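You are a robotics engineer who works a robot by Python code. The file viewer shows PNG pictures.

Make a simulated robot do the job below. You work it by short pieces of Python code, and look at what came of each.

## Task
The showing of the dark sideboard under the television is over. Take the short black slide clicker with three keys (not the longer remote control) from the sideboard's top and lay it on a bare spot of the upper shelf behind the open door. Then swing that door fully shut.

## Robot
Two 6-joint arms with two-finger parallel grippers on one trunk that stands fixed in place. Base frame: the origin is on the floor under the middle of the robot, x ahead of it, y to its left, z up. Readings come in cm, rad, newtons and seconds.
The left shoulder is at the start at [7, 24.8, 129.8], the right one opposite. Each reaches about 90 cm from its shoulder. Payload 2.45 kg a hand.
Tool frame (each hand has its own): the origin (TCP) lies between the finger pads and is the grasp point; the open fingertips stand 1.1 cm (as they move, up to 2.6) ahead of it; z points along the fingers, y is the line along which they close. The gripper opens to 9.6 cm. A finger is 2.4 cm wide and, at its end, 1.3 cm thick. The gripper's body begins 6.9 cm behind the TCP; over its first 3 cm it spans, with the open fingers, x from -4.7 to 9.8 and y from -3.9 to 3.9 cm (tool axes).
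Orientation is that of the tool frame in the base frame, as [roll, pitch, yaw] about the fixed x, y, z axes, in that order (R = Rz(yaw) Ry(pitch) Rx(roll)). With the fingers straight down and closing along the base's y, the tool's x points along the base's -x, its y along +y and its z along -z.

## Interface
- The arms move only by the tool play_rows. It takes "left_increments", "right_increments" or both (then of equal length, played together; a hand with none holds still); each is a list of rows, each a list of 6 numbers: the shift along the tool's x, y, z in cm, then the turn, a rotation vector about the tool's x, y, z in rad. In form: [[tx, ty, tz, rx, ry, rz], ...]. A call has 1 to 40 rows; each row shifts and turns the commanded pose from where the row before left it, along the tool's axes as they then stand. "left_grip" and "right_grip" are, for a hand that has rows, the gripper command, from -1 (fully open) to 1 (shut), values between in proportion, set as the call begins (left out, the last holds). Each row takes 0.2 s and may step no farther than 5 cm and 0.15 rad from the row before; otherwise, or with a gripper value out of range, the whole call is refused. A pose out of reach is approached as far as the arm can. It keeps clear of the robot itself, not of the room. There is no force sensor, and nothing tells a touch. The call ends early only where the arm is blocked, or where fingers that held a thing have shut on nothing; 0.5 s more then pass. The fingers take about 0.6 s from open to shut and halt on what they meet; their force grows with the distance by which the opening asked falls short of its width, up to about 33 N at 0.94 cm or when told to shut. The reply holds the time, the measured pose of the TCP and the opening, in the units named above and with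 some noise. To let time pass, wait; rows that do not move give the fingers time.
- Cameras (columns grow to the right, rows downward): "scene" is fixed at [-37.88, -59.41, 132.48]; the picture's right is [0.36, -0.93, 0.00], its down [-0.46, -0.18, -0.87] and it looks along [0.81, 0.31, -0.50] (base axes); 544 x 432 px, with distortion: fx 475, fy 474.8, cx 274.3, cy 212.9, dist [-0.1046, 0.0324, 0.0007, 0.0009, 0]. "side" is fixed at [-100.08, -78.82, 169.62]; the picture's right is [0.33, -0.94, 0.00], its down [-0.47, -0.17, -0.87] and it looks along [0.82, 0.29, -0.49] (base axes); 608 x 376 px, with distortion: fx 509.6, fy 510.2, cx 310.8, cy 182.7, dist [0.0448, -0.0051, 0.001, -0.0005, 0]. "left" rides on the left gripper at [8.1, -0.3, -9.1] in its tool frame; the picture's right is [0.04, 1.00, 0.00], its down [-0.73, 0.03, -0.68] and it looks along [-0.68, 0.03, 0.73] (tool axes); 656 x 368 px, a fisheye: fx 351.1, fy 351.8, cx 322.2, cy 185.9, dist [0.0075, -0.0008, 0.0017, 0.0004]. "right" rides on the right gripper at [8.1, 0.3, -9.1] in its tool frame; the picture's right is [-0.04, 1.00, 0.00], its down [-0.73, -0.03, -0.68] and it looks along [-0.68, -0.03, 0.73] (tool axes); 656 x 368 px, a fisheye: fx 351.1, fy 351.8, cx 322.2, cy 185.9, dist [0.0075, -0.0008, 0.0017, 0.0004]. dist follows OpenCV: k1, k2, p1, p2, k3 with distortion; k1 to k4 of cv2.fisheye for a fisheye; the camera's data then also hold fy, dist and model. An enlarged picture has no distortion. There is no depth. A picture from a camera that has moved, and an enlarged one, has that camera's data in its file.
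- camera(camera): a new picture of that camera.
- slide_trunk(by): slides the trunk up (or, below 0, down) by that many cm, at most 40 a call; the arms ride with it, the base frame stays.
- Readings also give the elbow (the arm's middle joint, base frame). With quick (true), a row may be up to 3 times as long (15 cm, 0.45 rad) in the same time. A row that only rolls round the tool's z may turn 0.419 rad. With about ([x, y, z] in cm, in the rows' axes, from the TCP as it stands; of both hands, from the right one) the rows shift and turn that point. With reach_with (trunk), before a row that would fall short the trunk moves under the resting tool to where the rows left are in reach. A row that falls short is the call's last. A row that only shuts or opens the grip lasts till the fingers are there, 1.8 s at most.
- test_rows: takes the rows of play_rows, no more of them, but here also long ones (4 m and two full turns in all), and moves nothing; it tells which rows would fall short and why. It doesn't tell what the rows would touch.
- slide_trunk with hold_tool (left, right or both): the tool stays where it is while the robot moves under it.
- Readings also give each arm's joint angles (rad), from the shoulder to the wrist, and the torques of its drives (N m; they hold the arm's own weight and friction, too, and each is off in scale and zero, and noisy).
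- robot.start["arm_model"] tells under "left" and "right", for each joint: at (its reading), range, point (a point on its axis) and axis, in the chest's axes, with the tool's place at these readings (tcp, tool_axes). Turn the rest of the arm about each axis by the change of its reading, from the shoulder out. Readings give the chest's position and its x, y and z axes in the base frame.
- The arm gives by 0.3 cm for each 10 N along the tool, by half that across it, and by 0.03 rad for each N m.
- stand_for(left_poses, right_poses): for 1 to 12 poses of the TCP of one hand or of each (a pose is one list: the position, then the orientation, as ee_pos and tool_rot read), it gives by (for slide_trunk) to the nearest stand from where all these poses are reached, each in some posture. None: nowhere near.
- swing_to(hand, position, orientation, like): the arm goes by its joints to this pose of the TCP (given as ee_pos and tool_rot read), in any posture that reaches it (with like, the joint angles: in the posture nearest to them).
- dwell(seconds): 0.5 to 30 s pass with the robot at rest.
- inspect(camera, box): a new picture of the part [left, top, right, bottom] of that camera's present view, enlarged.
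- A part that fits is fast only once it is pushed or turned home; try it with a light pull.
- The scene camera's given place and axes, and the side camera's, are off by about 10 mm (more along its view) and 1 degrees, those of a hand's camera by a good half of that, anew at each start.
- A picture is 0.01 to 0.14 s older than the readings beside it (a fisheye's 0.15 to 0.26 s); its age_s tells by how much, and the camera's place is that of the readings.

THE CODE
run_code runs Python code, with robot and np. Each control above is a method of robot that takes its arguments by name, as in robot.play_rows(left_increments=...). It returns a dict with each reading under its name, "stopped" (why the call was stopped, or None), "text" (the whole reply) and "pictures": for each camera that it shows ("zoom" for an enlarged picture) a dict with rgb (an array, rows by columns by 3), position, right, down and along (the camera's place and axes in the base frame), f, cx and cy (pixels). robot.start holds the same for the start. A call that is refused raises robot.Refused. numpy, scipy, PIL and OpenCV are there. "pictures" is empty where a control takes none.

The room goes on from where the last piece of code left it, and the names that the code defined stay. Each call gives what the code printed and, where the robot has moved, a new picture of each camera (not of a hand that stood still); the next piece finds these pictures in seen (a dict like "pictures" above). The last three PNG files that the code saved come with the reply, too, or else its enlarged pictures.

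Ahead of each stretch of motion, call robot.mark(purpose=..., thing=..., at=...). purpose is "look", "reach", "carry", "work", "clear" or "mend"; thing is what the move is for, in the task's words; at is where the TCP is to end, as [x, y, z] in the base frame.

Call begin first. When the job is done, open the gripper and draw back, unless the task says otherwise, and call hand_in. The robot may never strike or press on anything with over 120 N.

Request:
begin()

```text
The code runs in /workdir/runs/start0.
t: 0.0
left_ee_pos: [67.96, 24.6, 102.43]
left_tool_rot: [-3.141, -0.002, 3.141]
left_gripper_width: 9.57
left_joint angles: [1.988, 0.002, 0.0, 1.164, 0.0, -0.82, -0.002]
left_joint torques: [24.88, 0.38, 0.55, -5.86, 0.19, -0.01, 0.33]
left_elbow: [42.51, 24.92, 142.28]
right_ee_pos: [34.88, -41.04, 102.53]
right_tool_rot: [3.14, -0.001, -3.141]
right_gripper_width: 9.59
right_joint angles: [2.651, 1.147, 0.0, 2.361, -1.67, -0.939, 0.93]
right_joint torques: [9.69, -13.26, 0.0, 0.52, -0.05, 0.03, 0.01]
right_elbow: [17.1, -59.07, 141.72]
trunk travel left (down, up): [-78.3, 5.7]
chest position: [0.56, -0.23, 129.83]
chest axes: [[1.0, 0.0002, -0.0037], [-0.0002, 1.0, 0.0013], [0.0037, -0.0013, 1.0]]
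at 0 s; pictures: scene, right, left, side
```

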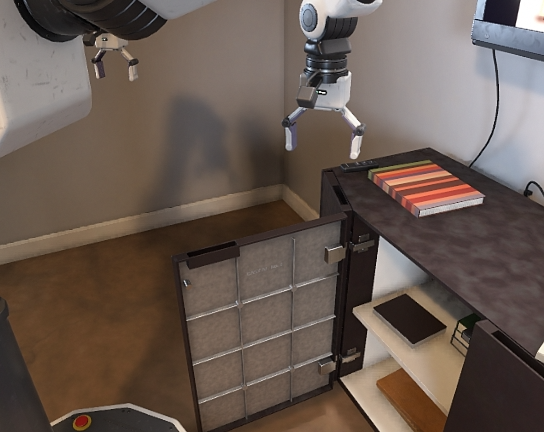

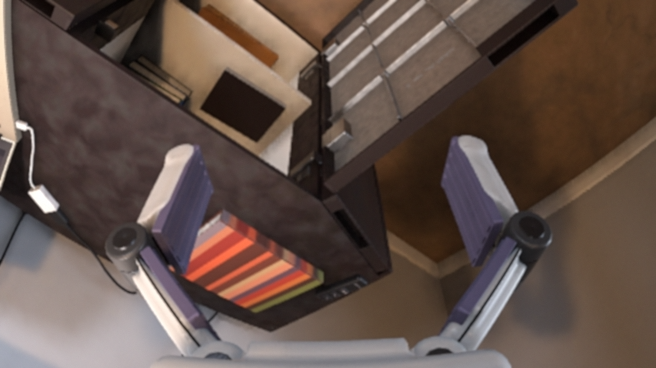

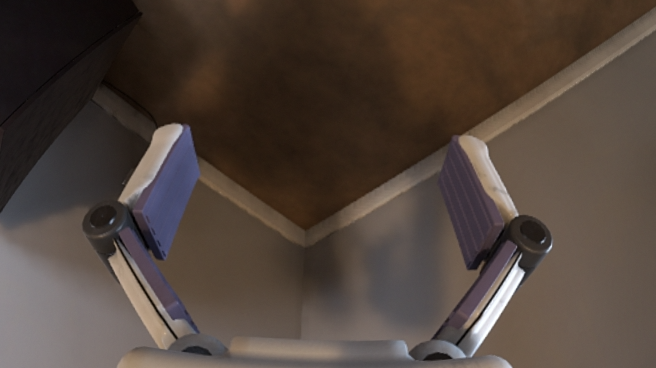

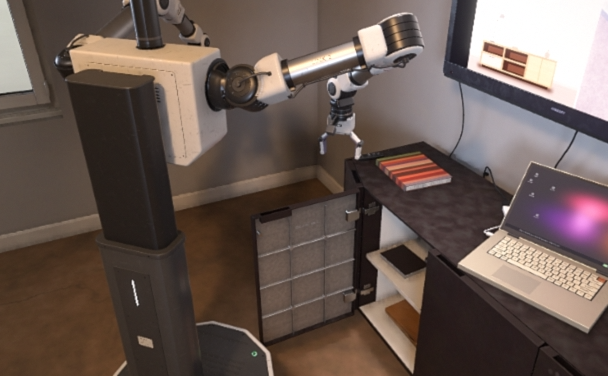

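```python
import numpy as np
from PIL import Image
print(robot.start.keys())
print(robot.start['arm_model'])
def save(p,name,s=1):
    im=Image.fromarray(np.asarray(p['rgb']).astype(np.uint8))
    if s!=1: im=im.resize((int(im.width*s),int(im.height*s)),Image.LANCZOS)
    im.save(name)
Z={}
def zoom(cam,box,name):
    r=robot.inspect(camera=cam,box=box)
    p=r['pictures']['zoom']; Z[name]=p
    save(p,name+'.png')
    print(name,{k:v for k,v in p.items() if k!='rgb'},p['rgb'].shape)
    return p
zoom('scene',[315,130,415,205],'s1')
zoom('side',[330,130,420,190],'d1')
zoom('right',[290,250,410,320],'r1')
for k,p in robot.start['pictures'].items(): print(k,{a:v for a,v in p.items() if a!='rgb'})
```

```text
dict_keys(['stopped', 'text', 't', 'left_ee_pos', 'left_tool_rot', 'left_gripper_width', 'left_joint angles', 'left_joint torques', 'left_elbow', 'right_ee_pos', 'right_tool_rot', 'right_gripper_width', 'right_joint angles', 'right_joint torques', 'right_elbow', 'trunk travel left (down, up)', 'chest position', 'chest axes', 'pictures', 'arm_model'])
{'left': {'at': [1.9881, 0.00087, 0.0, 1.16466, 0.00017, -0.82065, -0.00087], 'range': [[-1.15192, 2.96706], [-0.40143, 2.56563], [0.0, 0.0], [0.03491, 2.51327], [-2.86234, 2.86234], [-2.00713, 2.00713], [-3.00197, 3.00197]], 'point': [[6.51, 17.76, 0.03], [6.51, 24.99, 0.02], [16.8, 25.01, 4.62], [42.08, 25.04, 12.55], [51.51, 25.04, 8.09], [67.08, 25.03, -6.24], [67.12, 25.02, -11.74]], 'axis': [[0.0, -1.0, 0.0013], [-0.4087, 0.0012, 0.9127], [0.0, 0.0, 0.0], [-0.0008, 1.0, -0.0017], [-0.736, 0.0005, 0.677], [0.0009, -1.0, 0.0018], [-0.0064, 0.0018, 1.0]], 'slides': [False, False, False, False, False, False, False], 'tcp': [67.21, 25.0, -26.9], 'tool_axes': [[-1.0, 0.0, -0.0064], [0.0, 1.0, -0.0018], [0.0064, -0.0018, -1.0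]]}, 'right': {'at': [2.65116, 1.14581, 0.0, 2.36143, -1.67098, -0.93811, 0.93026], 'range': [[-1.15192, 2.96706], [-0.40143, 2.56563], [0.0, 0.0], [0.03491, 2.51327], [-2.86234, 2.86234], [-2.00713, 2.00713], [-3.00197, 3.00197]], 'point': [[6.51, -17.42, 0.07], [6.51, -24.65, 0.08], [8.69, -34.92, 4.2], [16.5, -58.87, 12.37], [23.69, -54.42, 6.28], [33.95, -40.73, -6.19], [33.98, -40.73, -11.69]], 'axis': [[0.0, -1.0, 0.0013], [0.8839, -0.0006, -0.4677], [0.0, 0.0, 0.0], [0.4261, 0.4133, 0.8047], [0.4846, 0.6468, -0.5888], [0.8027, -0.5964, 0.0055], [0.0062, -0.0009, -1.0]], 'slides': [False, False, False, False, False, False, False], 'tcp': [34.08, -40.75, -26.85], 'tool_axes': [[-1.0, -0.0016, -0.0062], [-0.0016, 1.0, -0.0009], [0.0062, -0.0009, -1.0]]}}
s1 {'position': array([-37.88, -59.41, 132.48]), 'right': array([ 0.3579, -0.9338,  0.    ]), 'down': array([-0.4649, -0.1782, -0.8672]), 'along': array([ 0.8098,  0.3104, -0.4979]), 'f': 2542.2, 'cx': -218.1, 'cy': 463.3, 'age_s': 0.086} (435, 544, 3)
d1 {'position': array([-100.08,  -78.82,  169.62]), 'right': array([ 0.3344, -0.9424,  0.    ]), 'down': array([-0.4655, -0.1652, -0.8695]), 'along': array([ 0.8194,  0.2908, -0.4939]), 'f': 3211.8, 'cx': -100.3, 'cy': 331.7, 'age_s': 0.11} (378, 608, 3)
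r1 {'position': array([ 26.8 , -40.57, 111.63]), 'right': array([0.0386, 0.9993, 0.002 ]), 'down': array([ 0.7341, -0.0298,  0.6784]), 'along': array([ 0.678 , -0.0248, -0.7347]), 'f': 1797.2, 'cx': 173.3, 'cy': -205.7, 'age_s': 0.219} (656, 656, 3)
scene {'position': array([-37.88, -59.41, 132.48]), 'right': array([ 0.3579, -0.9338,  0.    ]), 'down': array([-0.4649, -0.1782, -0.8672]), 'along': array([ 0.8098,  0.3104, -0.4979]), 'f': 475.0, 'cx': 274.3, 'cy': 212.9, 'fy': 474.8, 'dist': array([-0.1046,  0.0324,  0.0007,  0.0009,  0.    ]), 'model': 'radial', 'age_s': 0.086}
right {'position': array([ 26.8 , -40.57, 111.63]), 'right': array([0.0386, 0.9993, 0.002 ]), 'down': array([ 0.7341, -0.0298,  0.6784]), 'along': array([ 0.678 , -0.0248, -0.7347]), 'f': 351.1, 'cx': 322.2, 'cy': 185.9, 'fy': 351.8, 'dist': array([ 0.0075, -0.0008,  0.0017,  0.0004]), 'model': 'fisheye', 'age_s': 0.219}
left {'position': array([ 59.85,  24.49, 111.38]), 'right': array([-0.0415,  0.9991,  0.001 ]), 'down': array([0.7344, 0.0298, 0.678 ]), 'along': array([ 0.6774,  0.0289, -0.7351]), 'f': 351.1, 'cx': 322.2, 'cy': 185.9, 'fy': 351.8, 'dist': array([ 0.0075, -0.0008,  0.0017,  0.0004]), 'model': 'fisheye', 'age_s': 0.182}
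side {'position': array([-100.08,  -78.82,  169.62]), 'right': array([ 0.3344, -0.9424,  0.    ]), 'down': array([-0.4655, -0.1652, -0.8695]), 'along': array([ 0.8194,  0.2908, -0.4939]), 'f': 509.6, 'cx': 310.8, 'cy': 182.7, 'fy': 510.2, 'dist': array([ 0.0448, -0.0051,  0.001 , -0.0005,  0.    ]), 'model': 'radial', 'age_s': 0.11}
at 0 s; pictures: s1.png, d1.png, r1.png
```

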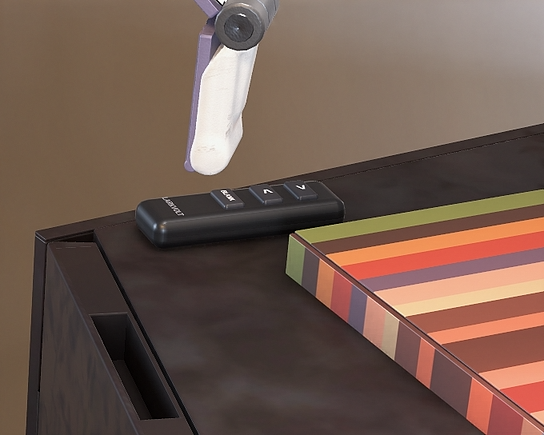

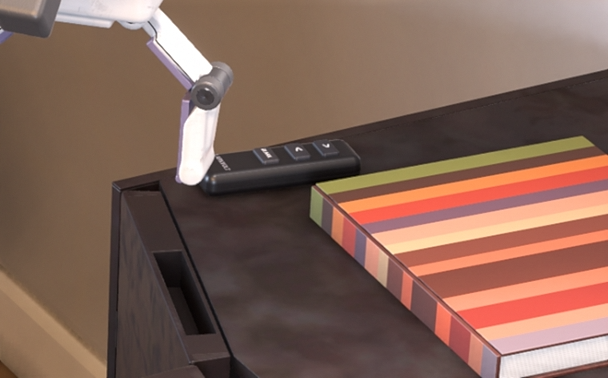

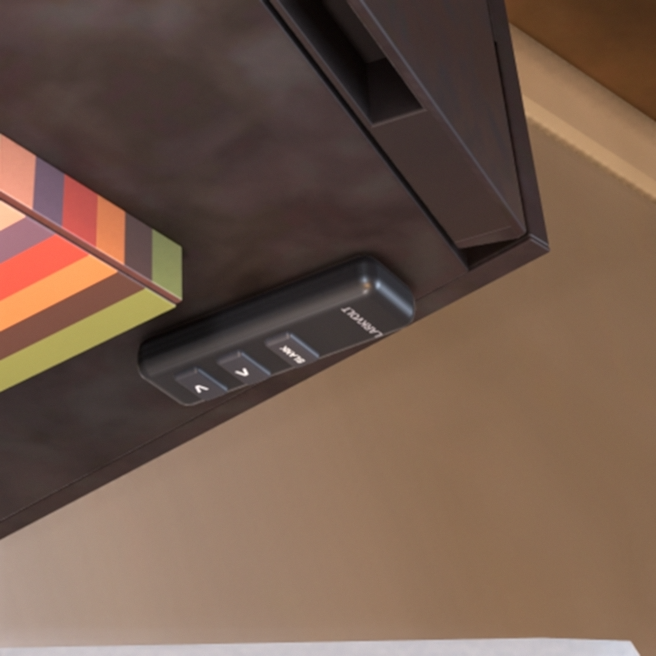

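```python
zoom('scene',[320,250,544,432],'s2')
zoom('scene',[150,190,400,432],'s3')
zoom('right',[90,0,370,230],'r2')
```

```text
s2 {'position': array([-37.88, -59.41, 132.48]), 'right': array([ 0.3579, -0.9338,  0.    ]), 'down': array([-0.4649, -0.1782, -0.8672]), 'along': array([ 0.8098,  0.3104, -0.4979]), 'f': 1070.8, 'cx': -99.0, 'cy': -83.9, 'age_s': 0.086} (435, 544, 3)
s3 {'position': array([-37.88, -59.41, 132.48]), 'right': array([ 0.3579, -0.9338,  0.    ]), 'down': array([-0.4649, -0.1782, -0.8672]), 'along': array([ 0.8098,  0.3104, -0.4979]), 'f': 831.7, 'cx': 270.9, 'cy': 40.4, 'age_s': 0.086} (435, 544, 3)
r2 {'position': array([ 26.8 , -40.57, 111.63]), 'right': array([0.0386, 0.9993, 0.002 ]), 'down': array([ 0.7341, -0.0298,  0.6784]), 'along': array([ 0.678 , -0.0248, -0.7347]), 'f': 639.5, 'cx': 559.3, 'cy': 504.0, 'age_s': 0.219} (656, 656, 3)
at 0 s; pictures: s2.png, s3.png, r2.png
```

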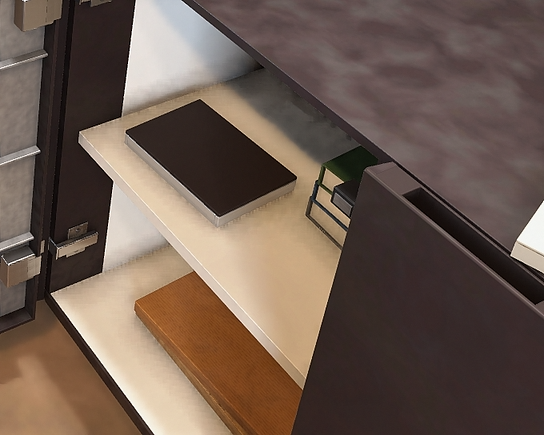

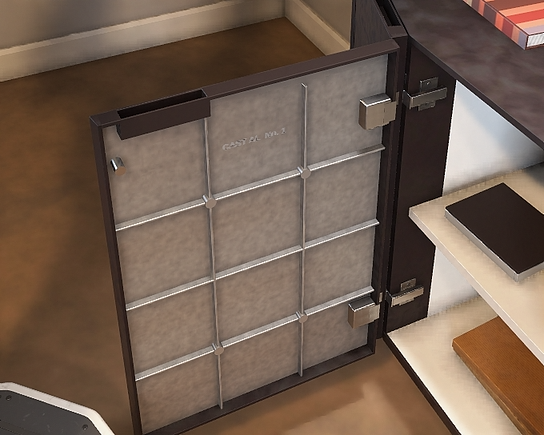

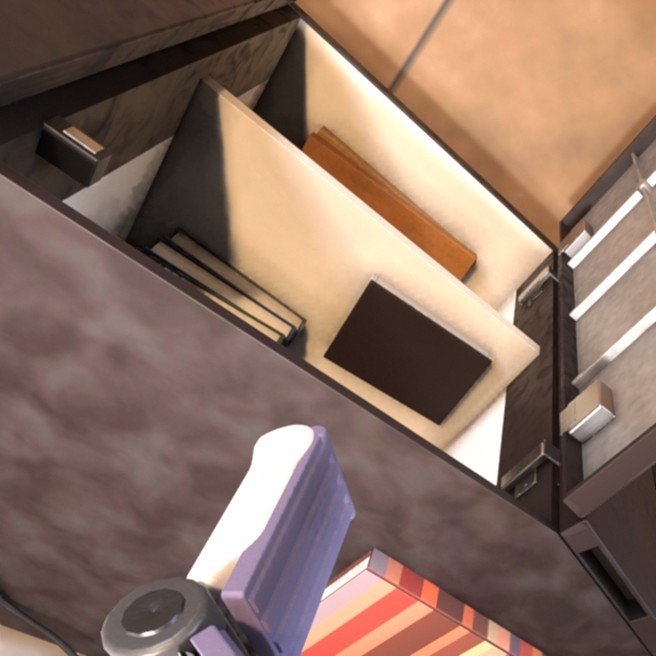

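```python
zoom('side',[230,170,460,376],'d2')
zoom('side',[400,140,608,376],'d3')
zoom('right',[300,0,600,230],'r3')
```

```text
d2 {'position': array([-100.08,  -78.82,  169.62]), 'right': array([ 0.3344, -0.9424,  0.    ]), 'down': array([-0.4655, -0.1652, -0.8695]), 'along': array([ 0.8194,  0.2908, -0.4939]), 'f': 941.7, 'cx': 241.1, 'cy': 23.3, 'age_s': 0.11} (378, 608, 3)
d3 {'position': array([-100.08,  -78.82,  169.62]), 'right': array([ 0.3344, -0.9424,  0.    ]), 'down': array([-0.4655, -0.1652, -0.8695]), 'along': array([ 0.8194,  0.2908, -0.4939]), 'f': 822.3, 'cx': 106.7, 'cy': 68.6, 'age_s': 0.11} (378, 608, 3)
r3 {'position': array([ 26.8 , -40.57, 111.63]), 'right': array([0.0386, 0.9993, 0.002 ]), 'down': array([ 0.7341, -0.0298,  0.6784]), 'along': array([ 0.678 , -0.0248, -0.7347]), 'f': 538.3, 'cx': 37.4, 'cy': 491.2, 'age_s': 0.219} (656, 656, 3)
at 0 s; pictures: d2.png, d3.png, r3.png
```

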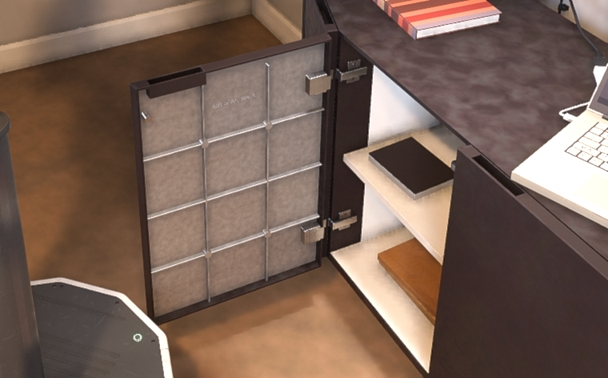

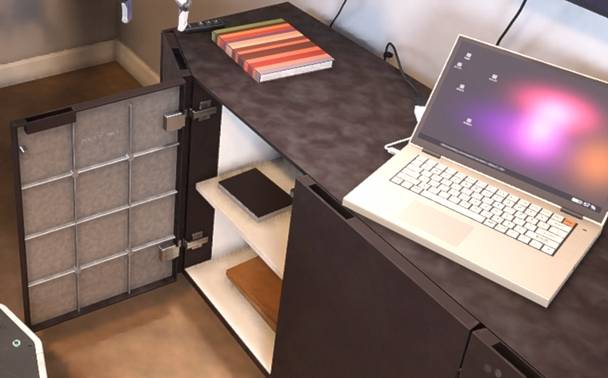

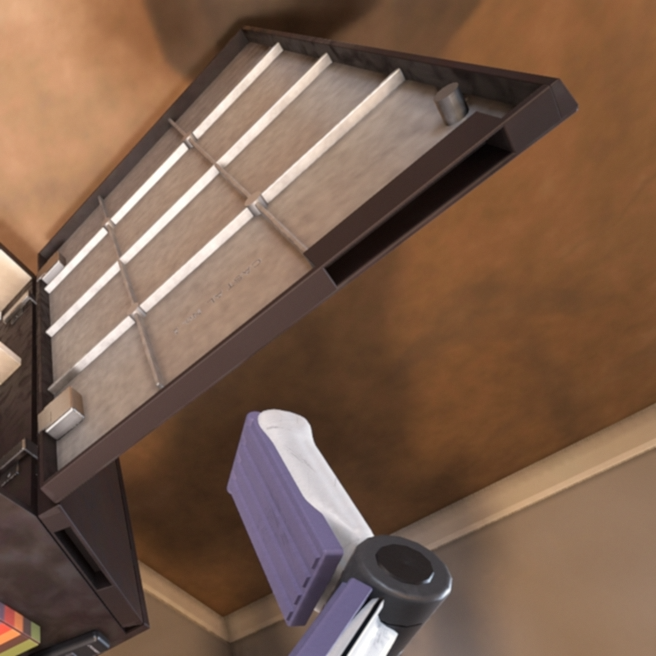

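```python
import cv2
from scipy.spatial.transform import Rotation as Rot
def ray(p,uv):
    u,v=uv
    if 'dist' in p:
        K=np.array([[p['f'],0,p['cx']],[0,p['fy'],p['cy']],[0,0,1]])
        pt=np.array([[[u,v]]],float)
        if p['model']=='fisheye': x,y=cv2.fisheye.undistortPoints(pt,K,np.array(p['dist']))[0,0]
        else: x,y=cv2.undistortPoints(pt,K,np.array(p['dist']))[0,0]
    else: x=(u-p['cx'])/p['f']; y=(v-p['cy'])/p['f']
    d=np.array(p['right'])*x+np.array(p['down'])*y+np.array(p['along'])
    return np.array(p['position'],float),d/np.linalg.norm(d)
def proj(p,X):
    X=np.atleast_2d(np.array(X,float))-p['position']
    c=np.stack([X@p['right'],X@p['down'],X@p['along']],1)
    if 'dist' in p:
        K=np.array([[p['f'],0,p['cx']],[0,p['fy'],p['cy']],[0,0,1]])
        if p['model']=='fisheye': return cv2.fisheye.projectPoints(c[None],np.zeros(3),np.zeros(3),K,np.array(p['dist']))[0].reshape(-1,2)
        return cv2.projectPoints(c,np.zeros(3),np.zeros(3),K,np.array(p['dist']))[0].reshape(-1,2)
    return np.stack([p['cx']+p['f']*c[:,0]/c[:,2],p['cy']+p['f']*c[:,1]/c[:,2]],1)
def tri(obs,ZZ=None):
    ZZ=ZZ or Z
    A=np.zeros((3,3));b=np.zeros(3);rs=[]
    for n,uv in obs.items():
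        o,d=ray(ZZ[n],uv);M=np.eye(3)-np.outer(d,d);w=1/(1+0.02*np.linalg.norm(o-np.array([60,-30,60])))**2;A+=M*w;b+=M@o*w;rs.append((o,M))
    X=np.linalg.solve(A,b)
    return X,[round(float(np.linalg.norm(M@(X-o))),2) for o,M in rs]
def onz(p,uv,z):
    o,d=ray(p,uv);return o+d*(z-o[2])/d[2]
OBS={
'kblank':dict(s1=(228,195),d1=(265,153),r1=(293,354)),
'kmid':dict(s1=(267,192),d1=(298,150),r1=(241,371)),
'kend':dict(s1=(301,187),d1=(327,145),r1=(201,387)),
'corner':dict(s1=(36,233),d1=(113,181),r1=(549,248)),
'bookT':dict(s1=(291,232),d1=(313,184),r1=(181,302)),
'bookB':dict(s1=(286,274),d1=(309,220),r1=(182,247)),
'slotA':dict(s1=(91,315),d1=(153,253),r1=(422,110)),
'slotB':dict(s1=(127,312),d1=(184,250),r1=(372,125)),
'doorFI':dict(s3=(96,124),d2=(135,88),r3=(558,79)),
'doorFO':dict(s3=(91,116),d2=(131,83),r3=(577,108)),
'doorHI':dict(s3=(400,47),d2=(331,39),r3=(42,489)),
'doorHO':dict(s3=(394,39),d2=(328,34),r3=(56,503)),
'rib1':dict(s3=(210,202),d2=(204,143),r3=(254,205)),
'rib2':dict(s3=(306,172),d2=(268,125),r3=(137,316)),
'rib3':dict(s3=(219,350),d2=(208,254),r3=(190,141)),
'rib4':dict(s3=(303,318),d2=(267,233),r3=(108,228)),
'shelfL':dict(s2=(80,132),d2=(344,154),r2=(539,349)),
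'dbFL':dict(s2=(125,131),d2=(368,153),r2=(491,360)),
'dbBL':dict(s2=(200,99),d2=(412,136),r2=(440,425)),
'dbFR':dict(s2=(219,217),d2=(416,194),r2=(371,280)),
'dbBR':dict(s2=(297,178),r2=(324,356)),
'botL':dict(s2=(51,293),d2=(330,252),r2=(553,250)),
}
np.set_printoptions(precision=2,suppress=True)
for k,o in OBS.items(): print(k,*tri(o))
```

```text
kblank [ 82.43 -38.46  79.31] [0.64, 1.69, 0.29]
kmid [ 83.48 -40.26  79.32] [0.65, 1.71, 0.28]
kend [ 84.91 -41.71  79.15] [0.64, 1.67, 0.21]
corner [ 81.28 -29.14  76.1 ] [1.02, 1.49, 0.45]
bookT [ 79.84 -42.2   78.86] [0.63, 1.61, 0.24]
bookB [ 80.58 -42.13  76.18] [0.68, 1.8, 0.31]
slotA [ 74.57 -33.85  75.13] [0.94, 1.6, 0.41]
slotB [ 74.88 -35.57  75.47] [0.9, 1.58, 0.36]
doorFI [ 31.52 -10.63  73.  ] [0.71, 0.74, 0.15]
doorFO [32.94 -8.88 73.02] [0.47, 1.01, 0.02]
doorHI [ 60.82 -41.16  74.27] [0.66, 1.39, 0.27]
doorHO [ 62.8  -39.89  74.17] [0.72, 1.44, 0.26]
rib1 [ 42.53 -19.99  54.82] [0.62, 0.56, 0.16]
rib2 [ 53.3  -30.33  54.88] [0.61, 0.85, 0.15]
rib3 [ 42.42 -20.08  24.88] [0.32, 0.68, 0.03]
rib4 [ 53.13 -30.58  24.96] [0.51, 0.49, 0.17]
shelfL [ 65.01 -44.2   42.69] [0.68, 1.08, 0.15]
dbFL [ 65.11 -49.74  44.55] [0.76, 1.27, 0.27]
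dbBL [ 74.09 -57.36  44.79] [0.71, 1.29, 0.15]
dbFR [ 55.23 -61.88  44.01] [0.6, 1.07, 0.13]
dbBR [ 63.21 -68.99  45.85] [0.0, 0.0]
botL [ 64.44 -42.65  13.74] [0.67, 0.98, 0.14]
at 0 s; pictures: none, as the robot has not moved
```

```python
zoom('scene',[270,70,380,170],'s4')
zoom('scene',[80,25,160,90],'s5')
zoom('side',[305,105,385,165],'d4')
```

```text
s4 {'position': array([-37.88, -59.41, 132.48]), 'right': array([ 0.36, -0.93,  0.  ]), 'down': array([-0.46, -0.18, -0.87]), 'along': array([ 0.81,  0.31, -0.5 ]), 'f': 2023.5, 'cx': 52.9, 'cy': 618.1, 'age_s': 0.086} (435, 544, 3)
s5 {'position': array([-37.88, -59.41, 132.48]), 'right': array([ 0.36, -0.93,  0.  ]), 'down': array([-0.46, -0.18, -0.87]), 'along': array([ 0.81,  0.31, -0.5 ]), 'f': 2955.8, 'cx': 1258.9, 'cy': 1211.4, 'age_s': 0.086} (435, 544, 3)
d4 {'position': array([-100.08,  -78.82,  169.62]), 'right': array([ 0.33, -0.94,  0.  ]), 'down': array([-0.47, -0.17, -0.87]), 'along': array([ 0.82,  0.29, -0.49]), 'f': 3211.8, 'cx': 88.5, 'cy': 488.8, 'age_s': 0.11} (378, 608, 3)
at 0 s; pictures: s4.png, s5.png, d4.png
```

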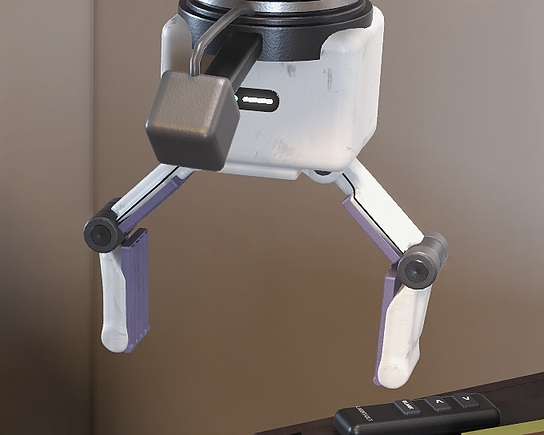

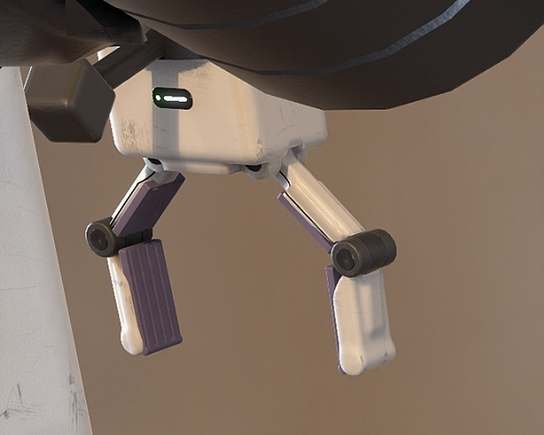

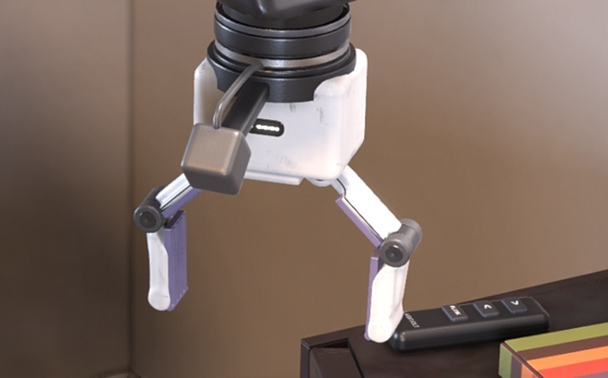

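```python
zoom('right',[90,130,260,300],'r4')
zoom('right',[410,120,580,290],'r5')
zoom('right',[0,0,170,170],'r6')
```

```text
r4 {'position': array([ 26.8 , -40.57, 111.63]), 'right': array([0.04, 1.  , 0.  ]), 'down': array([ 0.73, -0.03,  0.68]), 'along': array([ 0.68, -0.02, -0.73]), 'f': 1041.3, 'cx': 842.4, 'cy': 219.2, 'age_s': 0.219} (656, 656, 3)
r5 {'position': array([ 26.8 , -40.57, 111.63]), 'right': array([0.04, 1.  , 0.  ]), 'down': array([ 0.73, -0.03,  0.68]), 'along': array([ 0.68, -0.02, -0.73]), 'f': 969.9, 'cx': -248.0, 'cy': 258.3, 'age_s': 0.219} (656, 656, 3)
r6 {'position': array([ 26.8 , -40.57, 111.63]), 'right': array([0.04, 1.  , 0.  ]), 'down': array([ 0.73, -0.03,  0.68]), 'along': array([ 0.68, -0.02, -0.73]), 'f': 629.4, 'cx': 946.9, 'cy': 615.7, 'age_s': 0.219} (656, 656, 3)
at 0 s; pictures: r4.png, r5.png, r6.png
```

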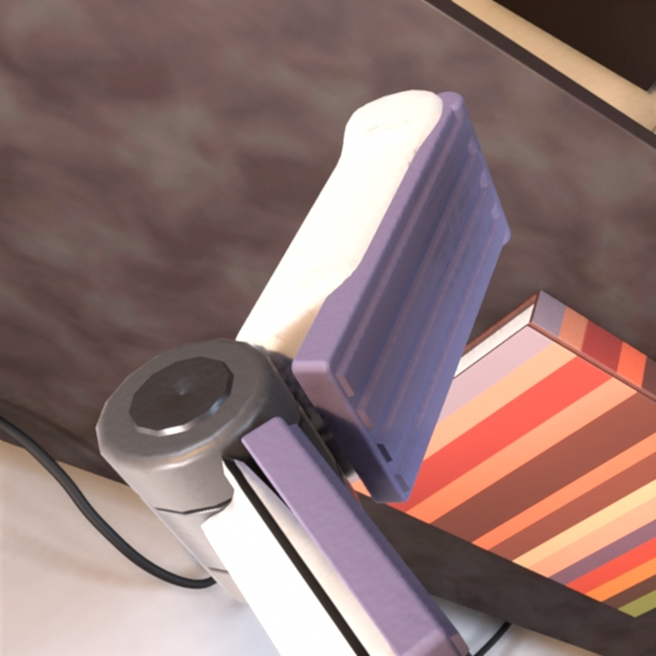

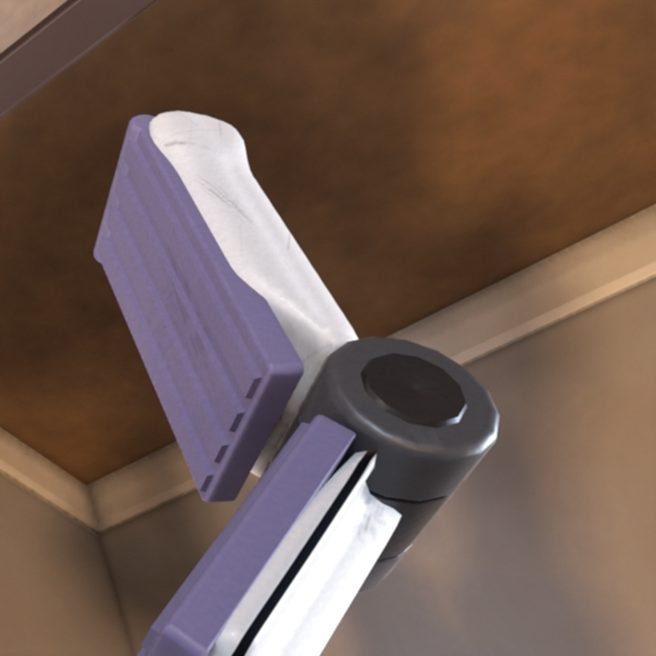

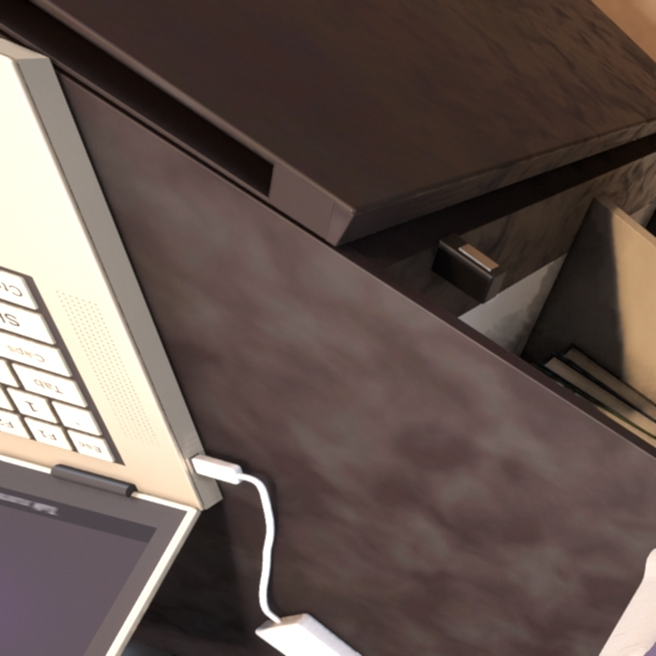

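```python
from scipy.optimize import least_squares
S=robot.start
def pose(r,h='right'): return np.array(r[h+'_ee_pos'],float),Rot.from_euler('xyz',r[h+'_tool_rot']).as_matrix()
CAM={n:{'s':'scene','d':'side','r':'right'}[n[0]] for n in Z}
POSE={n:pose(S) for n in Z}
OBS.update({
'nbA':dict(s2=(365,170),d3=(296,179),r6=(355,211)),
'nbB':dict(s2=(393,162),d3=(307,175),r6=(337,246)),
'book2T':dict(d2=(416,29),r4=(530,324),s3=(529,35)),
'book2B':dict(d2=(415,39),r4=(541,291),s3=(526,49)),
})
GOBS=[('right','piv',1,dict(s4=(100,236),d4=(147,219),r5=(413,386))),
('right','piv',-1,dict(s4=(417,271),d4=(395,253),r4=(181,391))),
('left','piv',1,dict(s5=(98,237))),('left','piv',-1,dict(s5=(344,259))),
('right','tp',1,dict(r5=(133,119),s4=(130,351),d4=(171,310))),
('right','tp',-1,dict(r4=(460,96),s4=(375,384),d4=(366,338))),
('right','tm',1,dict(r5=(96,256),s4=(149,328),d4=(187,289))),
('right','tm',-1,dict(r4=(509,238))),
('left','tp',1,dict(s5=(147,354))),('left','tm',1,dict(s5=(182,340)))]
def corr(p,c):
    q=dict(p);M=np.stack([p['right'],p['down'],p['along']],1).astype(float)
    q['position']=np.array(p['position'],float)+M@c[:3]
    M2=M@Rot.from_rotvec(c[3:]).as_matrix()
    q['right'],q['down'],q['along']=M2.T
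    return q
def BA():
    names=list(OBS);X0=np.array([tri(OBS[k])[0] for k in names])
    def unpack(x):
        C={'scene':x[0:6],'side':x[6:12],'right':x[12:18]}
        return C,x[18:21],x[21:24],dict(zip(names,x[24:].reshape(-1,3)))
    def res(x):
        C,piv,tp,P=unpack(x);r=[]
        Q={n:corr(Z[n],C[CAM[n]]) for n in CAM}
        for k,c in C.items():
            s=0.55 if k=='right' else 1
            r+=list(c[:3]/(np.array([.7,.7,1.2])*s))+list(c[3:]/(0.012*s))
        for k in names:
            for n,uv in OBS[k].items(): r+=list((proj(Q[n],P[k])[0]-uv)/(1.0+Z[n]['f']/2000))
        for h,t,sg,o in GOBS:
            p,R=pose(S,h)
            l={'piv':piv*[1,sg,1],'tp':tp*[1,sg,1],'tm':tp*[-1,sg,1]}[t]
            for n,uv in o.items(): r+=list((proj(Q[n],p+R@l)[0]-uv)/(2.5 if t=='piv' else 4))
        r+=list((tp-[1.15,4.8,1.05])/0.08)
        for a,b in [('rib1','rib3'),('rib2','rib4')]: r+=list((P[a]-P[b])[:2]/0.1)
        for a,b in [('rib1','rib2'),('rib3','rib4'),('doorFI','doorHI'),('doorFO','doorHO'),('doorHO','nbA'),('nbA','nbB'),('nbA','slotA'),('slotA','slotB'),('bookT','book2T'),('bookB','book2B'),('corner','bookB'),('dbFL','dbBL'),('dbFL','dbFR'),('dbFL','dbBR')]: r.append((P[a][2]-P[b][2])/0.1)
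        return np.array(r)
    x0=np.r_[np.zeros(18),1.5,6,-3.6,1.15,4.8,1.05,X0.ravel()]
    s=least_squares(res,x0,loss='soft_l1')
    print('cost',s.cost,len(s.fun),np.abs(s.fun).max())
    return unpack(s.x)
C,piv,tp,P=BA()
for k,c in C.items(): print(k,c[:3],np.degrees(c[3:]))
print(piv,tp)
for k,v in P.items(): print(k,v)
Q={n:corr(Z[n],C[CAM[n]]) for n in CAM}
```

```text
cost 15.670127877205328 233 1.4330247983153754
scene [-0.41 -0.07  0.99] [-0.    0.8   0.93]
side [ 0.24 -0.12 -0.36] [0.45 0.07 0.36]
right [-0.35 -0.19 -0.68] [-0.14  0.08 -0.01]
[ 1.37  6.11 -3.6 ] [1.21 4.86 1.05]
kblank [ 86.66 -38.65  77.39]
kmid [ 87.7  -40.57  77.43]
kend [ 89.12 -42.12  77.3 ]
corner [ 83.55 -29.19  75.15]
bookT [ 82.81 -42.66  77.49]
bookB [ 82.86 -42.6   75.15]
slotA [ 75.42 -34.24  74.89]
slotB [ 76.2 -35.9  74.9]
doorFI [ 30.82 -12.17  74.83]
doorFO [ 32.18 -10.39  74.9 ]
doorHI [ 60.4  -41.66  74.83]
doorHO [ 62.23 -40.41  74.88]
rib1 [ 41.6  -20.99  56.9 ]
rib2 [ 52.07 -31.14  56.9 ]
rib3 [ 41.6  -20.98  27.49]
rib4 [ 52.07 -31.17  27.48]
shelfL [ 64.19 -44.63  43.99]
dbFL [ 64.74 -50.08  45.16]
dbBL [ 73.87 -57.79  45.17]
dbFR [ 54.48 -62.03  45.14]
dbBR [ 63.4  -69.72  45.16]
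botL [ 63.5  -43.02  15.71]
nbA [ 31.67 -70.78  74.87]
nbB [ 33.16 -72.76  74.88]
book2T [ 64.7  -57.84  77.48]
book2B [ 64.8  -57.8   75.15]
at 0 s; pictures: none, as the robot has not moved
```

```python
for k in ['scene','side','right']:
    Z[k]=S['pictures'][k];CAM[k]=k;Q[k]=corr(Z[k],C[k])
def ortho(ps,z,xr,yr,sc=10,step=5,gain=1.0):
    # picture: up=+x, left=+y
    xs=np.arange(xr[1],xr[0],-1/sc);ys=np.arange(yr[1],yr[0],-1/sc)
    XX,YY=np.meshgrid(xs,ys,indexing='ij');X=np.stack([XX,YY,np.full_like(XX,z)],-1).reshape(-1,3)
    out=np.zeros(XX.shape+(3,),np.uint8)
    for p in ps:
        uv=proj(p,X).reshape(XX.shape+(2,)).astype(np.float32)
        im=np.asarray(p['rgb']).astype(np.uint8)
        o=cv2.remap(im,uv[...,0],uv[...,1],cv2.INTER_LINEAR)
        m=(uv[...,0]>0)&(uv[...,1]>0)&(uv[...,0]<im.shape[1]-1)&(uv[...,1]<im.shape[0]-1)
        out[m]=o[m]
    out=np.ascontiguousarray((255*(out/255.)**(1/gain)).astype(np.uint8))
    ov=out.copy()
    for x in np.arange(np.ceil(xr[0]/step)*step,xr[1],step):
        r=int((xr[1]-x)*sc);cv2.line(ov,(0,r),(out.shape[1],r),(0,255,255),1);cv2.putText(out,'%g'%x,(2,r-2),0,0.4,(255,255,0),1);cv2.putText(ov,'%g'%x,(2,r-2),0,0.4,(255,255,0),1)
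    for y in np.arange(np.ceil(yr[0]/step)*step,yr[1],step):
        c=int((yr[1]-y)*sc);cv2.line(ov,(c,0),(c,out.shape[0]),(0,255,255),1);cv2.putText(out,'%g'%y,(c+2,12),0,0.4,(255,255,0),1);cv2.putText(ov,'%g'%y,(c+2,12),0,0.4,(255,255,0),1)
    return cv2.addWeighted(out,0.75,ov,0.25,0)
Image.fromarray(ortho([Q[n] for n in ['right','r6','r3','r2','r1']],75.1,(15,115),(-100,0),9,gain=1.4)).save('o1.png')
Image.fromarray(ortho([Q[n] for n in ['scene','s3','s2','s1']],75.1,(15,115),(-100,0),9,gain=1.4)).save('o2.png')
Image.fromarray(ortho([Q[n] for n in ['right','r6','r3','r2']],44,(15,95),(-100,-20),11,gain=1.2)).save('o3.png')
```

```text
at 0 s; pictures: o1.png, o2.png, o3.png
```

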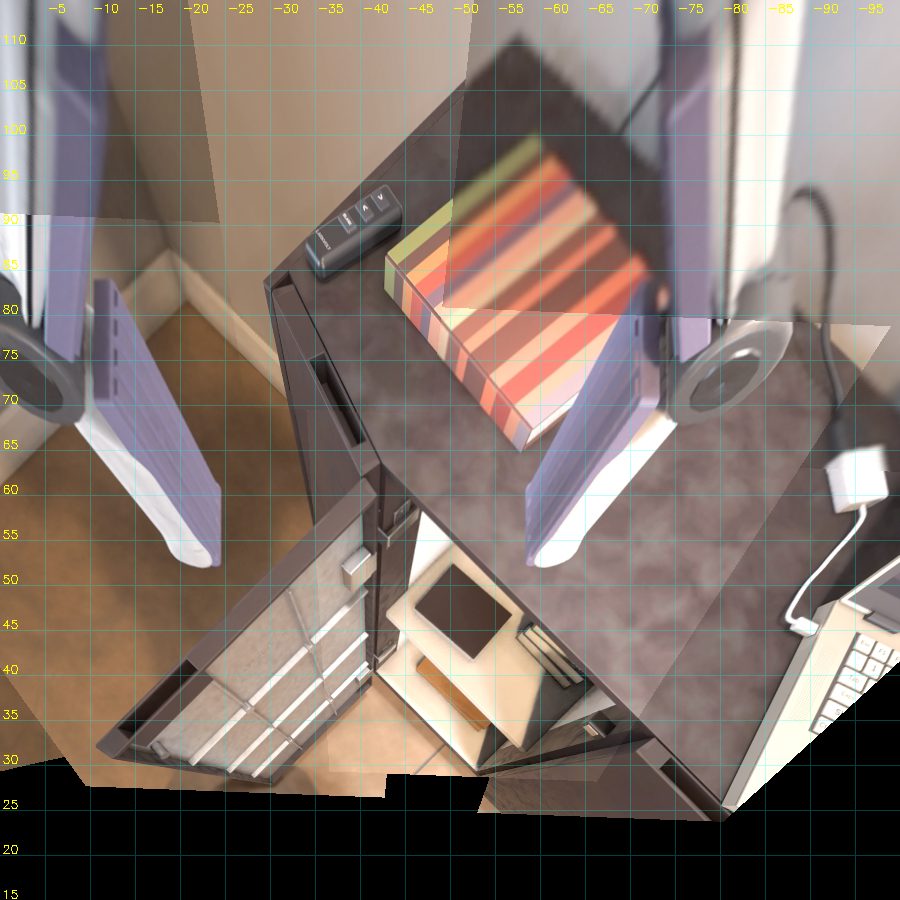

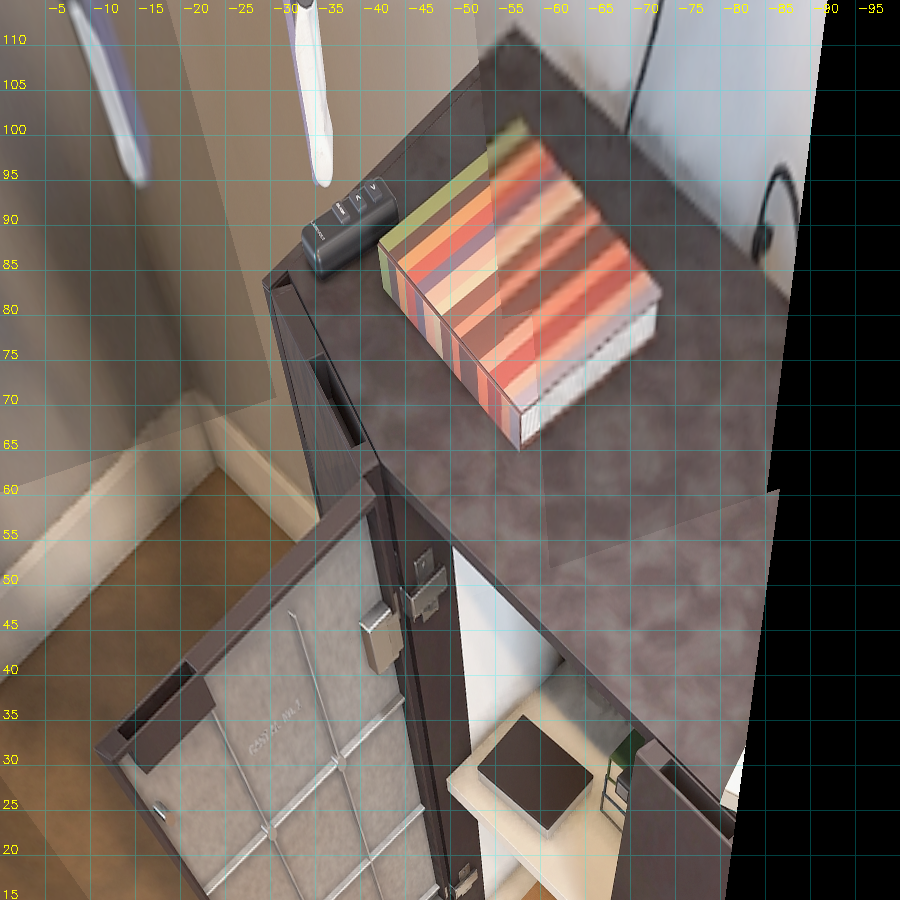

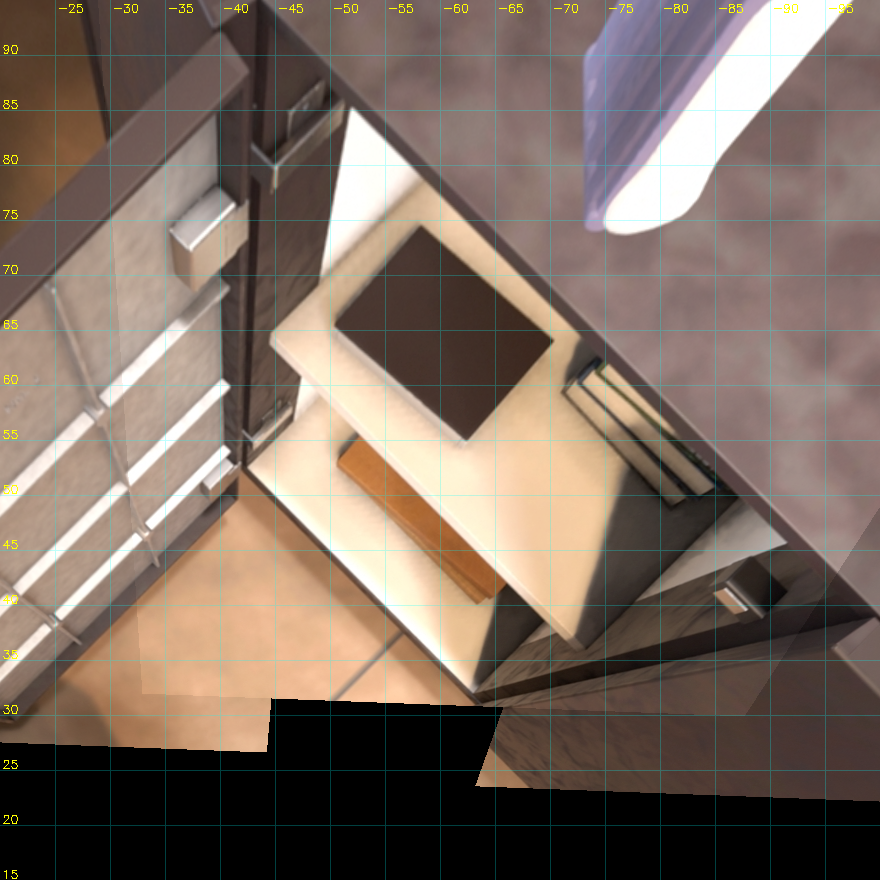

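```python
for cam,box,n in [('scene',[332,148,388,184],'s6'),('side',[348,141,392,167],'d6'),('right',[308,262,378,318],'r7')]:
    zoom(cam,box,n);CAM[n]=cam;Q[n]=corr(Z[n],C[cam])
def boxpts(c,yaw,L,W,z0,z1):
    a=np.array([np.cos(yaw),np.sin(yaw)]);b=np.array([-a[1],a[0]])
    return np.array([[*(np.array(c)+a*L/2*i+b*W/2*j),z] for z in (z0,z1) for i,j in [(-1,-1),(1,-1),(1,1),(-1,1)]])
def drawbox(p,B,im=None,col=(0,255,0)):
    if im is None: im=np.ascontiguousarray((255*(np.asarray(p['rgb'])/255.)**0.7).astype(np.uint8))
    uv=np.round(proj(p,B)).astype(int)
    for i,j in [(0,1),(1,2),(2,3),(3,0),(4,5),(5,6),(6,7),(7,4),(0,4),(1,5),(2,6),(3,7)]: cv2.line(im,tuple(map(int,uv[i])),tuple(map(int,uv[j])),col,1)
    return im
B=boxpts((86.9,-38.9),np.radians(-56),10.8,3.6,75.15,77.1)
for n in ['s6','d6','r7']: Image.fromarray(drawbox(Q[n],B)).save(n+'b.png')
```

```text
s6 {'position': array([-37.88, -59.41, 132.48]), 'right': array([ 0.36, -0.93,  0.  ]), 'down': array([-0.46, -0.18, -0.87]), 'along': array([ 0.81,  0.31, -0.5 ]), 'f': 4556.8, 'cx': -554.8, 'cy': 670.5, 'age_s': 0.086} (435, 544, 3)
d6 {'position': array([-100.08,  -78.82,  169.62]), 'right': array([ 0.33, -0.94,  0.  ]), 'down': array([-0.47, -0.17, -0.87]), 'along': array([ 0.82,  0.29, -0.49]), 'f': 7045.8, 'cx': -514.3, 'cy': 585.3, 'age_s': 0.11} (378, 608, 3)
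r7 {'position': array([ 26.8 , -40.57, 111.63]), 'right': array([0.04, 1.  , 0.  ]), 'down': array([ 0.73, -0.03,  0.68]), 'along': array([ 0.68, -0.02, -0.73]), 'f': 2447.2, 'cx': 174.2, 'cy': -427.1, 'age_s': 0.219} (656, 656, 3)
at 0 s; pictures: s6b.png, d6b.png, r7b.png
```

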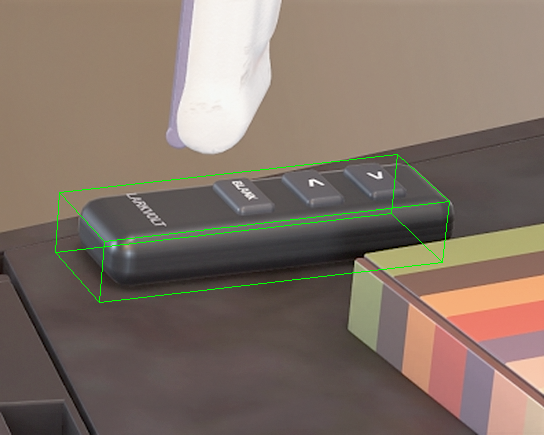

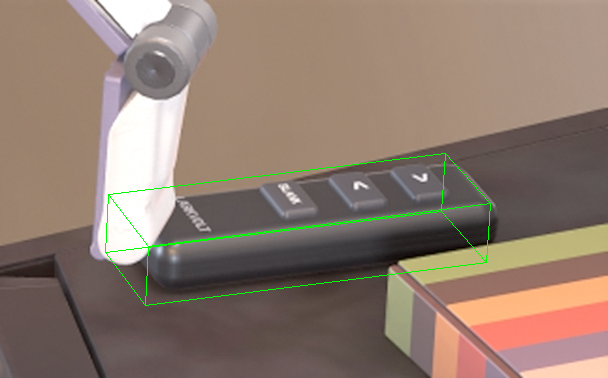

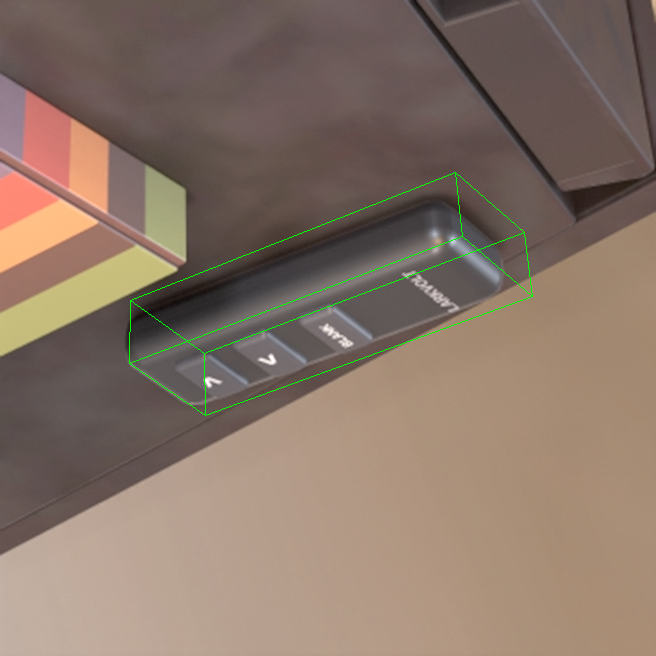

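```python
AM=S['arm_model']['right']
CH=np.array(S['chest position']);CA=np.array(S['chest axes']).T
def fk(q,dz=0,AM=AM):
    R=np.eye(3);t=np.zeros(3);pts=[];axs=[]
    for i in range(7):
        p=np.array(AM['point'][i]);a=np.array(AM['axis'][i]);pts.append(R@p+t);axs.append(R@a)
        if np.linalg.norm(a)>0:
            Ri=Rot.from_rotvec(a/np.linalg.norm(a)*(q[i]-AM['at'][i])).as_matrix()
            t=t+R@(p-Ri@p);R=R@Ri
    o=CH+[0,0,dz]
    return o+CA@(R@np.array(AM['tcp'])+t),CA@R@np.array(AM['tool_axes']).T,np.array([o+CA@p for p in pts]),np.array([CA@a for a in axs])
q0=np.array(S['right_joint angles']);print(fk(q0)[:3])
RG=np.array(AM['range']);IDX=[0,1,3,4,5,6]
def ik(p,R,dz,q):
    def f(x):
        qq=np.zeros(7);qq[IDX]=x;a,b,_,_=fk(qq,dz)
        return np.r_[a-p,20*Rot.from_matrix(b@R.T).as_rotvec()]
    s=least_squares(f,np.clip(np.array(q)[IDX],RG[IDX,0]+1e-3,RG[IDX,1]-1e-3),bounds=(RG[IDX,0],RG[IDX,1]),max_nfev=60)
    qq=np.zeros(7);qq[IDX]=s.x;return qq,np.linalg.norm(s.fun)
def Rt(yaw,tilt,top=True,side=0):
    y=np.radians(yaw);t=np.radians(tilt);a=np.array([np.cos(y),np.sin(y),0]);up=np.array([0,0,1.])
    z=np.sin(t)*a-np.cos(t)*up;x=np.cos(t)*a+np.sin(t)*up
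    if not top:x=-x
    return Rot.from_rotvec(a*np.radians(side)).as_matrix()@np.stack([x,np.cross(z,x),z],1)
def eul(R): return list(Rot.from_matrix(R).as_euler('xyz'))
cc=np.array([87.05,-39.2,75.15]);cy=-55
av=np.array([np.cos(np.radians(cy)),np.sin(np.radians(cy)),0])
for top in (True,False):
  for tilt in (45,50,55,60,65,70):
    for off in (1,2.5):
        R=Rt(cy,tilt,top);t=np.radians(tilt)
        h=2.45*np.cos(t)+1.2*np.sin(t)+0.3
        p=cc-av*(off+1.3*np.sin(t))+[0,0,h]
        w=p-R[:,2]*20.7
        r=robot.stand_for(right_poses=[list(p)+eul(R)])
        print(top,tilt,off,p,w,round(np.linalg.norm((w-[7.07,-24.9,0])[:2]),1),r['text'][:150])
```

```text
(array([ 34.52, -40.94, 102.78]), array([[-1., -0.,  0.],
       [-0.,  1.,  0.],
       [-0.,  0., -1.]]), array([[  7.07, -17.65, 129.85],
       [  7.08, -24.88, 129.85],
       [  9.27, -35.16, 133.94],
       [ 17.1 , -59.13, 142.02],
       [ 24.27, -54.67, 135.92],
       [ 34.49, -40.96, 123.44],
       [ 34.5 , -40.95, 117.94]]))
True 45 1 [ 85.95 -37.63  78.03] [ 77.55 -25.64  92.67] 70.5 by: None
True 45 2.5 [ 85.09 -36.4   78.03] [ 76.69 -24.41  92.67] 69.6 by: None
True 50 1 [ 85.91 -37.57  77.94] [ 76.81 -24.58  91.25] 69.7 by: None
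True 50 2.5 [ 85.04 -36.34  77.94] [ 75.95 -23.35  91.25] 68.9 by: None
True 55 1 [ 85.87 -37.51  77.84] [ 76.14 -23.62  89.71] 69.1 by: None
True 55 2.5 [ 85.01 -36.28  77.84] [ 75.28 -22.39  89.71] 68.3 by: None
True 60 1 [ 85.83 -37.46  77.71] [ 75.55 -22.77  88.06] 68.5 by: None
True 60 2.5 [ 84.97 -36.23  77.71] [ 74.69 -21.55  88.06] 67.7 by: None
True 65 1 [ 85.8  -37.42  77.57] [ 75.04 -22.05  86.32] 68.0 by: None
True 65 2.5 [ 84.94 -36.19  77.57] [ 74.18 -20.82  86.32] 67.2 by: None
True 70 1 [ 85.78 -37.38  77.42] [ 74.62 -21.45  84.5 ] 67.6 by: None
True 70 2.5 [ 84.92 -36.15  77.42] [ 73.76 -20.22  84.5 ] 66.9 by: None
False 45 1 [ 85.95 -37.63  78.03] [ 77.55 -25.64  92.67] 70.5 by: None
False 45 2.5 [ 85.09 -36.4   78.03] [ 76.69 -24.41  92.67] 69.6 by: None
False 50 1 [ 85.91 -37.57  77.94] [ 76.81 -24.58  91.25] 69.7 by: None
False 50 2.5 [ 85.04 -36.34  77.94] [ 75.95 -23.35  91.25] 68.9 by: None
False 55 1 [ 85.87 -37.51  77.84] [ 76.14 -23.62  89.71] 69.1 by: None
False 55 2.5 [ 85.01 -36.28  77.84] [ 75.28 -22.39  89.71] 68.3 by: None
False 60 1 [ 85.83 -37.46  77.71] [ 75.55 -22.77  88.06] 68.5 by: None
False 60 2.5 [ 84.97 -36.23  77.71] [ 74.69 -21.55  88.06] 67.7 by: None
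False 65 1 [ 85.8  -37.42  77.57] [ 75.04 -22.05  86.32] 68.0 by: None
False 65 2.5 [ 84.94 -36.19  77.57] [ 74.18 -20.82  86.32] 67.2 by: None
False 70 1 [ 85.78 -37.38  77.42] [ 74.62 -21.45  84.5 ] 67.6 by: None
False 70 2.5 [ 84.92 -36.15  77.42] [ 73.76 -20.22  84.5 ] 66.9 by: None
at 0 s; pictures: scene, side
```

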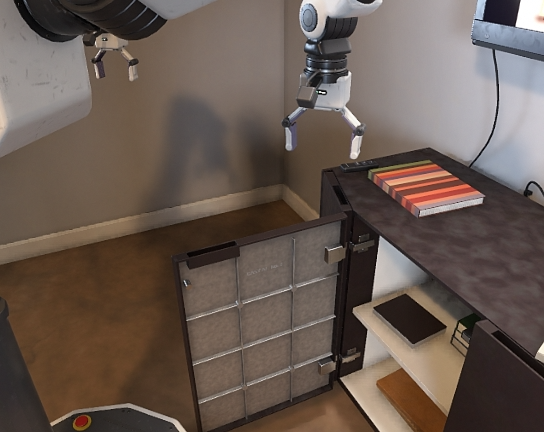

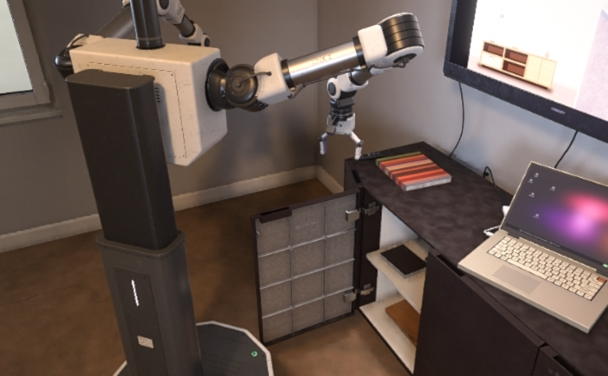

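```python
for top in (True,False):
  for back in (0,1,2,3,4,6,8):
    R=Rt(cy,60,top);p=np.array([84.97-back,-36.23,77.71]);w=p-R[:,2]*20.7
    r=robot.stand_for(right_poses=[list(p)+eul(R)])
    print(top,back,round(np.linalg.norm((w-[7.07,-24.9,0])[:2]),1),r['text'][:150])
for tilt in (30,40,50,60):
  for yaw in (35,0,-10,-30):
    R=Rt(yaw,tilt,True);p=cc+[0,0,2.5];w=p-R[:,2]*20.7
    r=robot.stand_for(right_poses=[list(p)+eul(R)])
    print(tilt,yaw,round(np.linalg.norm((w-[7.07,-24.9,0])[:2]),1),r['text'][:150])
def row(p0,R0,p1,R1): return list(R0.T@(p1-p0))+list(Rot.from_matrix(R0.T@R1).as_rotvec())
p0,R0=pose(S)
for top in (True,False):
    print(robot.test_rows(right_increments=[row(p0,R0,np.array([84.97,-36.23,77.71+41]),Rt(cy,60,top))])['text'])
    print(ik(np.array([84.97,-36.23,77.71]),Rt(cy,60,top),-41,q0))
```

```text
True 0 67.7 by: None
True 1 66.7 by: None
True 2 65.7 by: None
True 3 64.7 by: -40.0
True 4 63.7 by: -40.0
True 6 61.7 by: -40.0
True 8 59.7 by: -40.0
False 0 67.7 by: None
False 1 66.7 by: None
False 2 65.7 by: None
False 3 64.7 by: -40.0
False 4 63.7 by: -40.0
False 6 61.7 by: -40.0
False 8 59.7 by: -40.0
30 35 74.3 by: None
30 0 71.1 by: None
30 -10 70.9 by: None
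30 -30 71.6 by: None
40 35 72.5 by: None
40 0 68.2 by: None
40 -10 67.9 by: None
40 -30 68.9 by: None
50 35 71.0 by: None
50 0 65.7 by: None
50 -10 65.4 by: -40.0
50 -30 66.6 by: None
60 35 69.8 by: None
60 0 63.7 by: -40.0
60 -10 63.3 by: -40.0
60 -30 64.7 by: -40.0
every row is in reach
(array([ 1.82, -0.05,  0.  ,  0.57, -1.14, -0.93, -1.55]), np.float64(2.4813183888445142e-14))
every row is in reach
(array([ 1.82, -0.05,  0.  ,  0.57, -1.14, -0.93,  1.6 ]), np.float64(1.7795684625995397e-11))
at 0 s; pictures: scene, side
```

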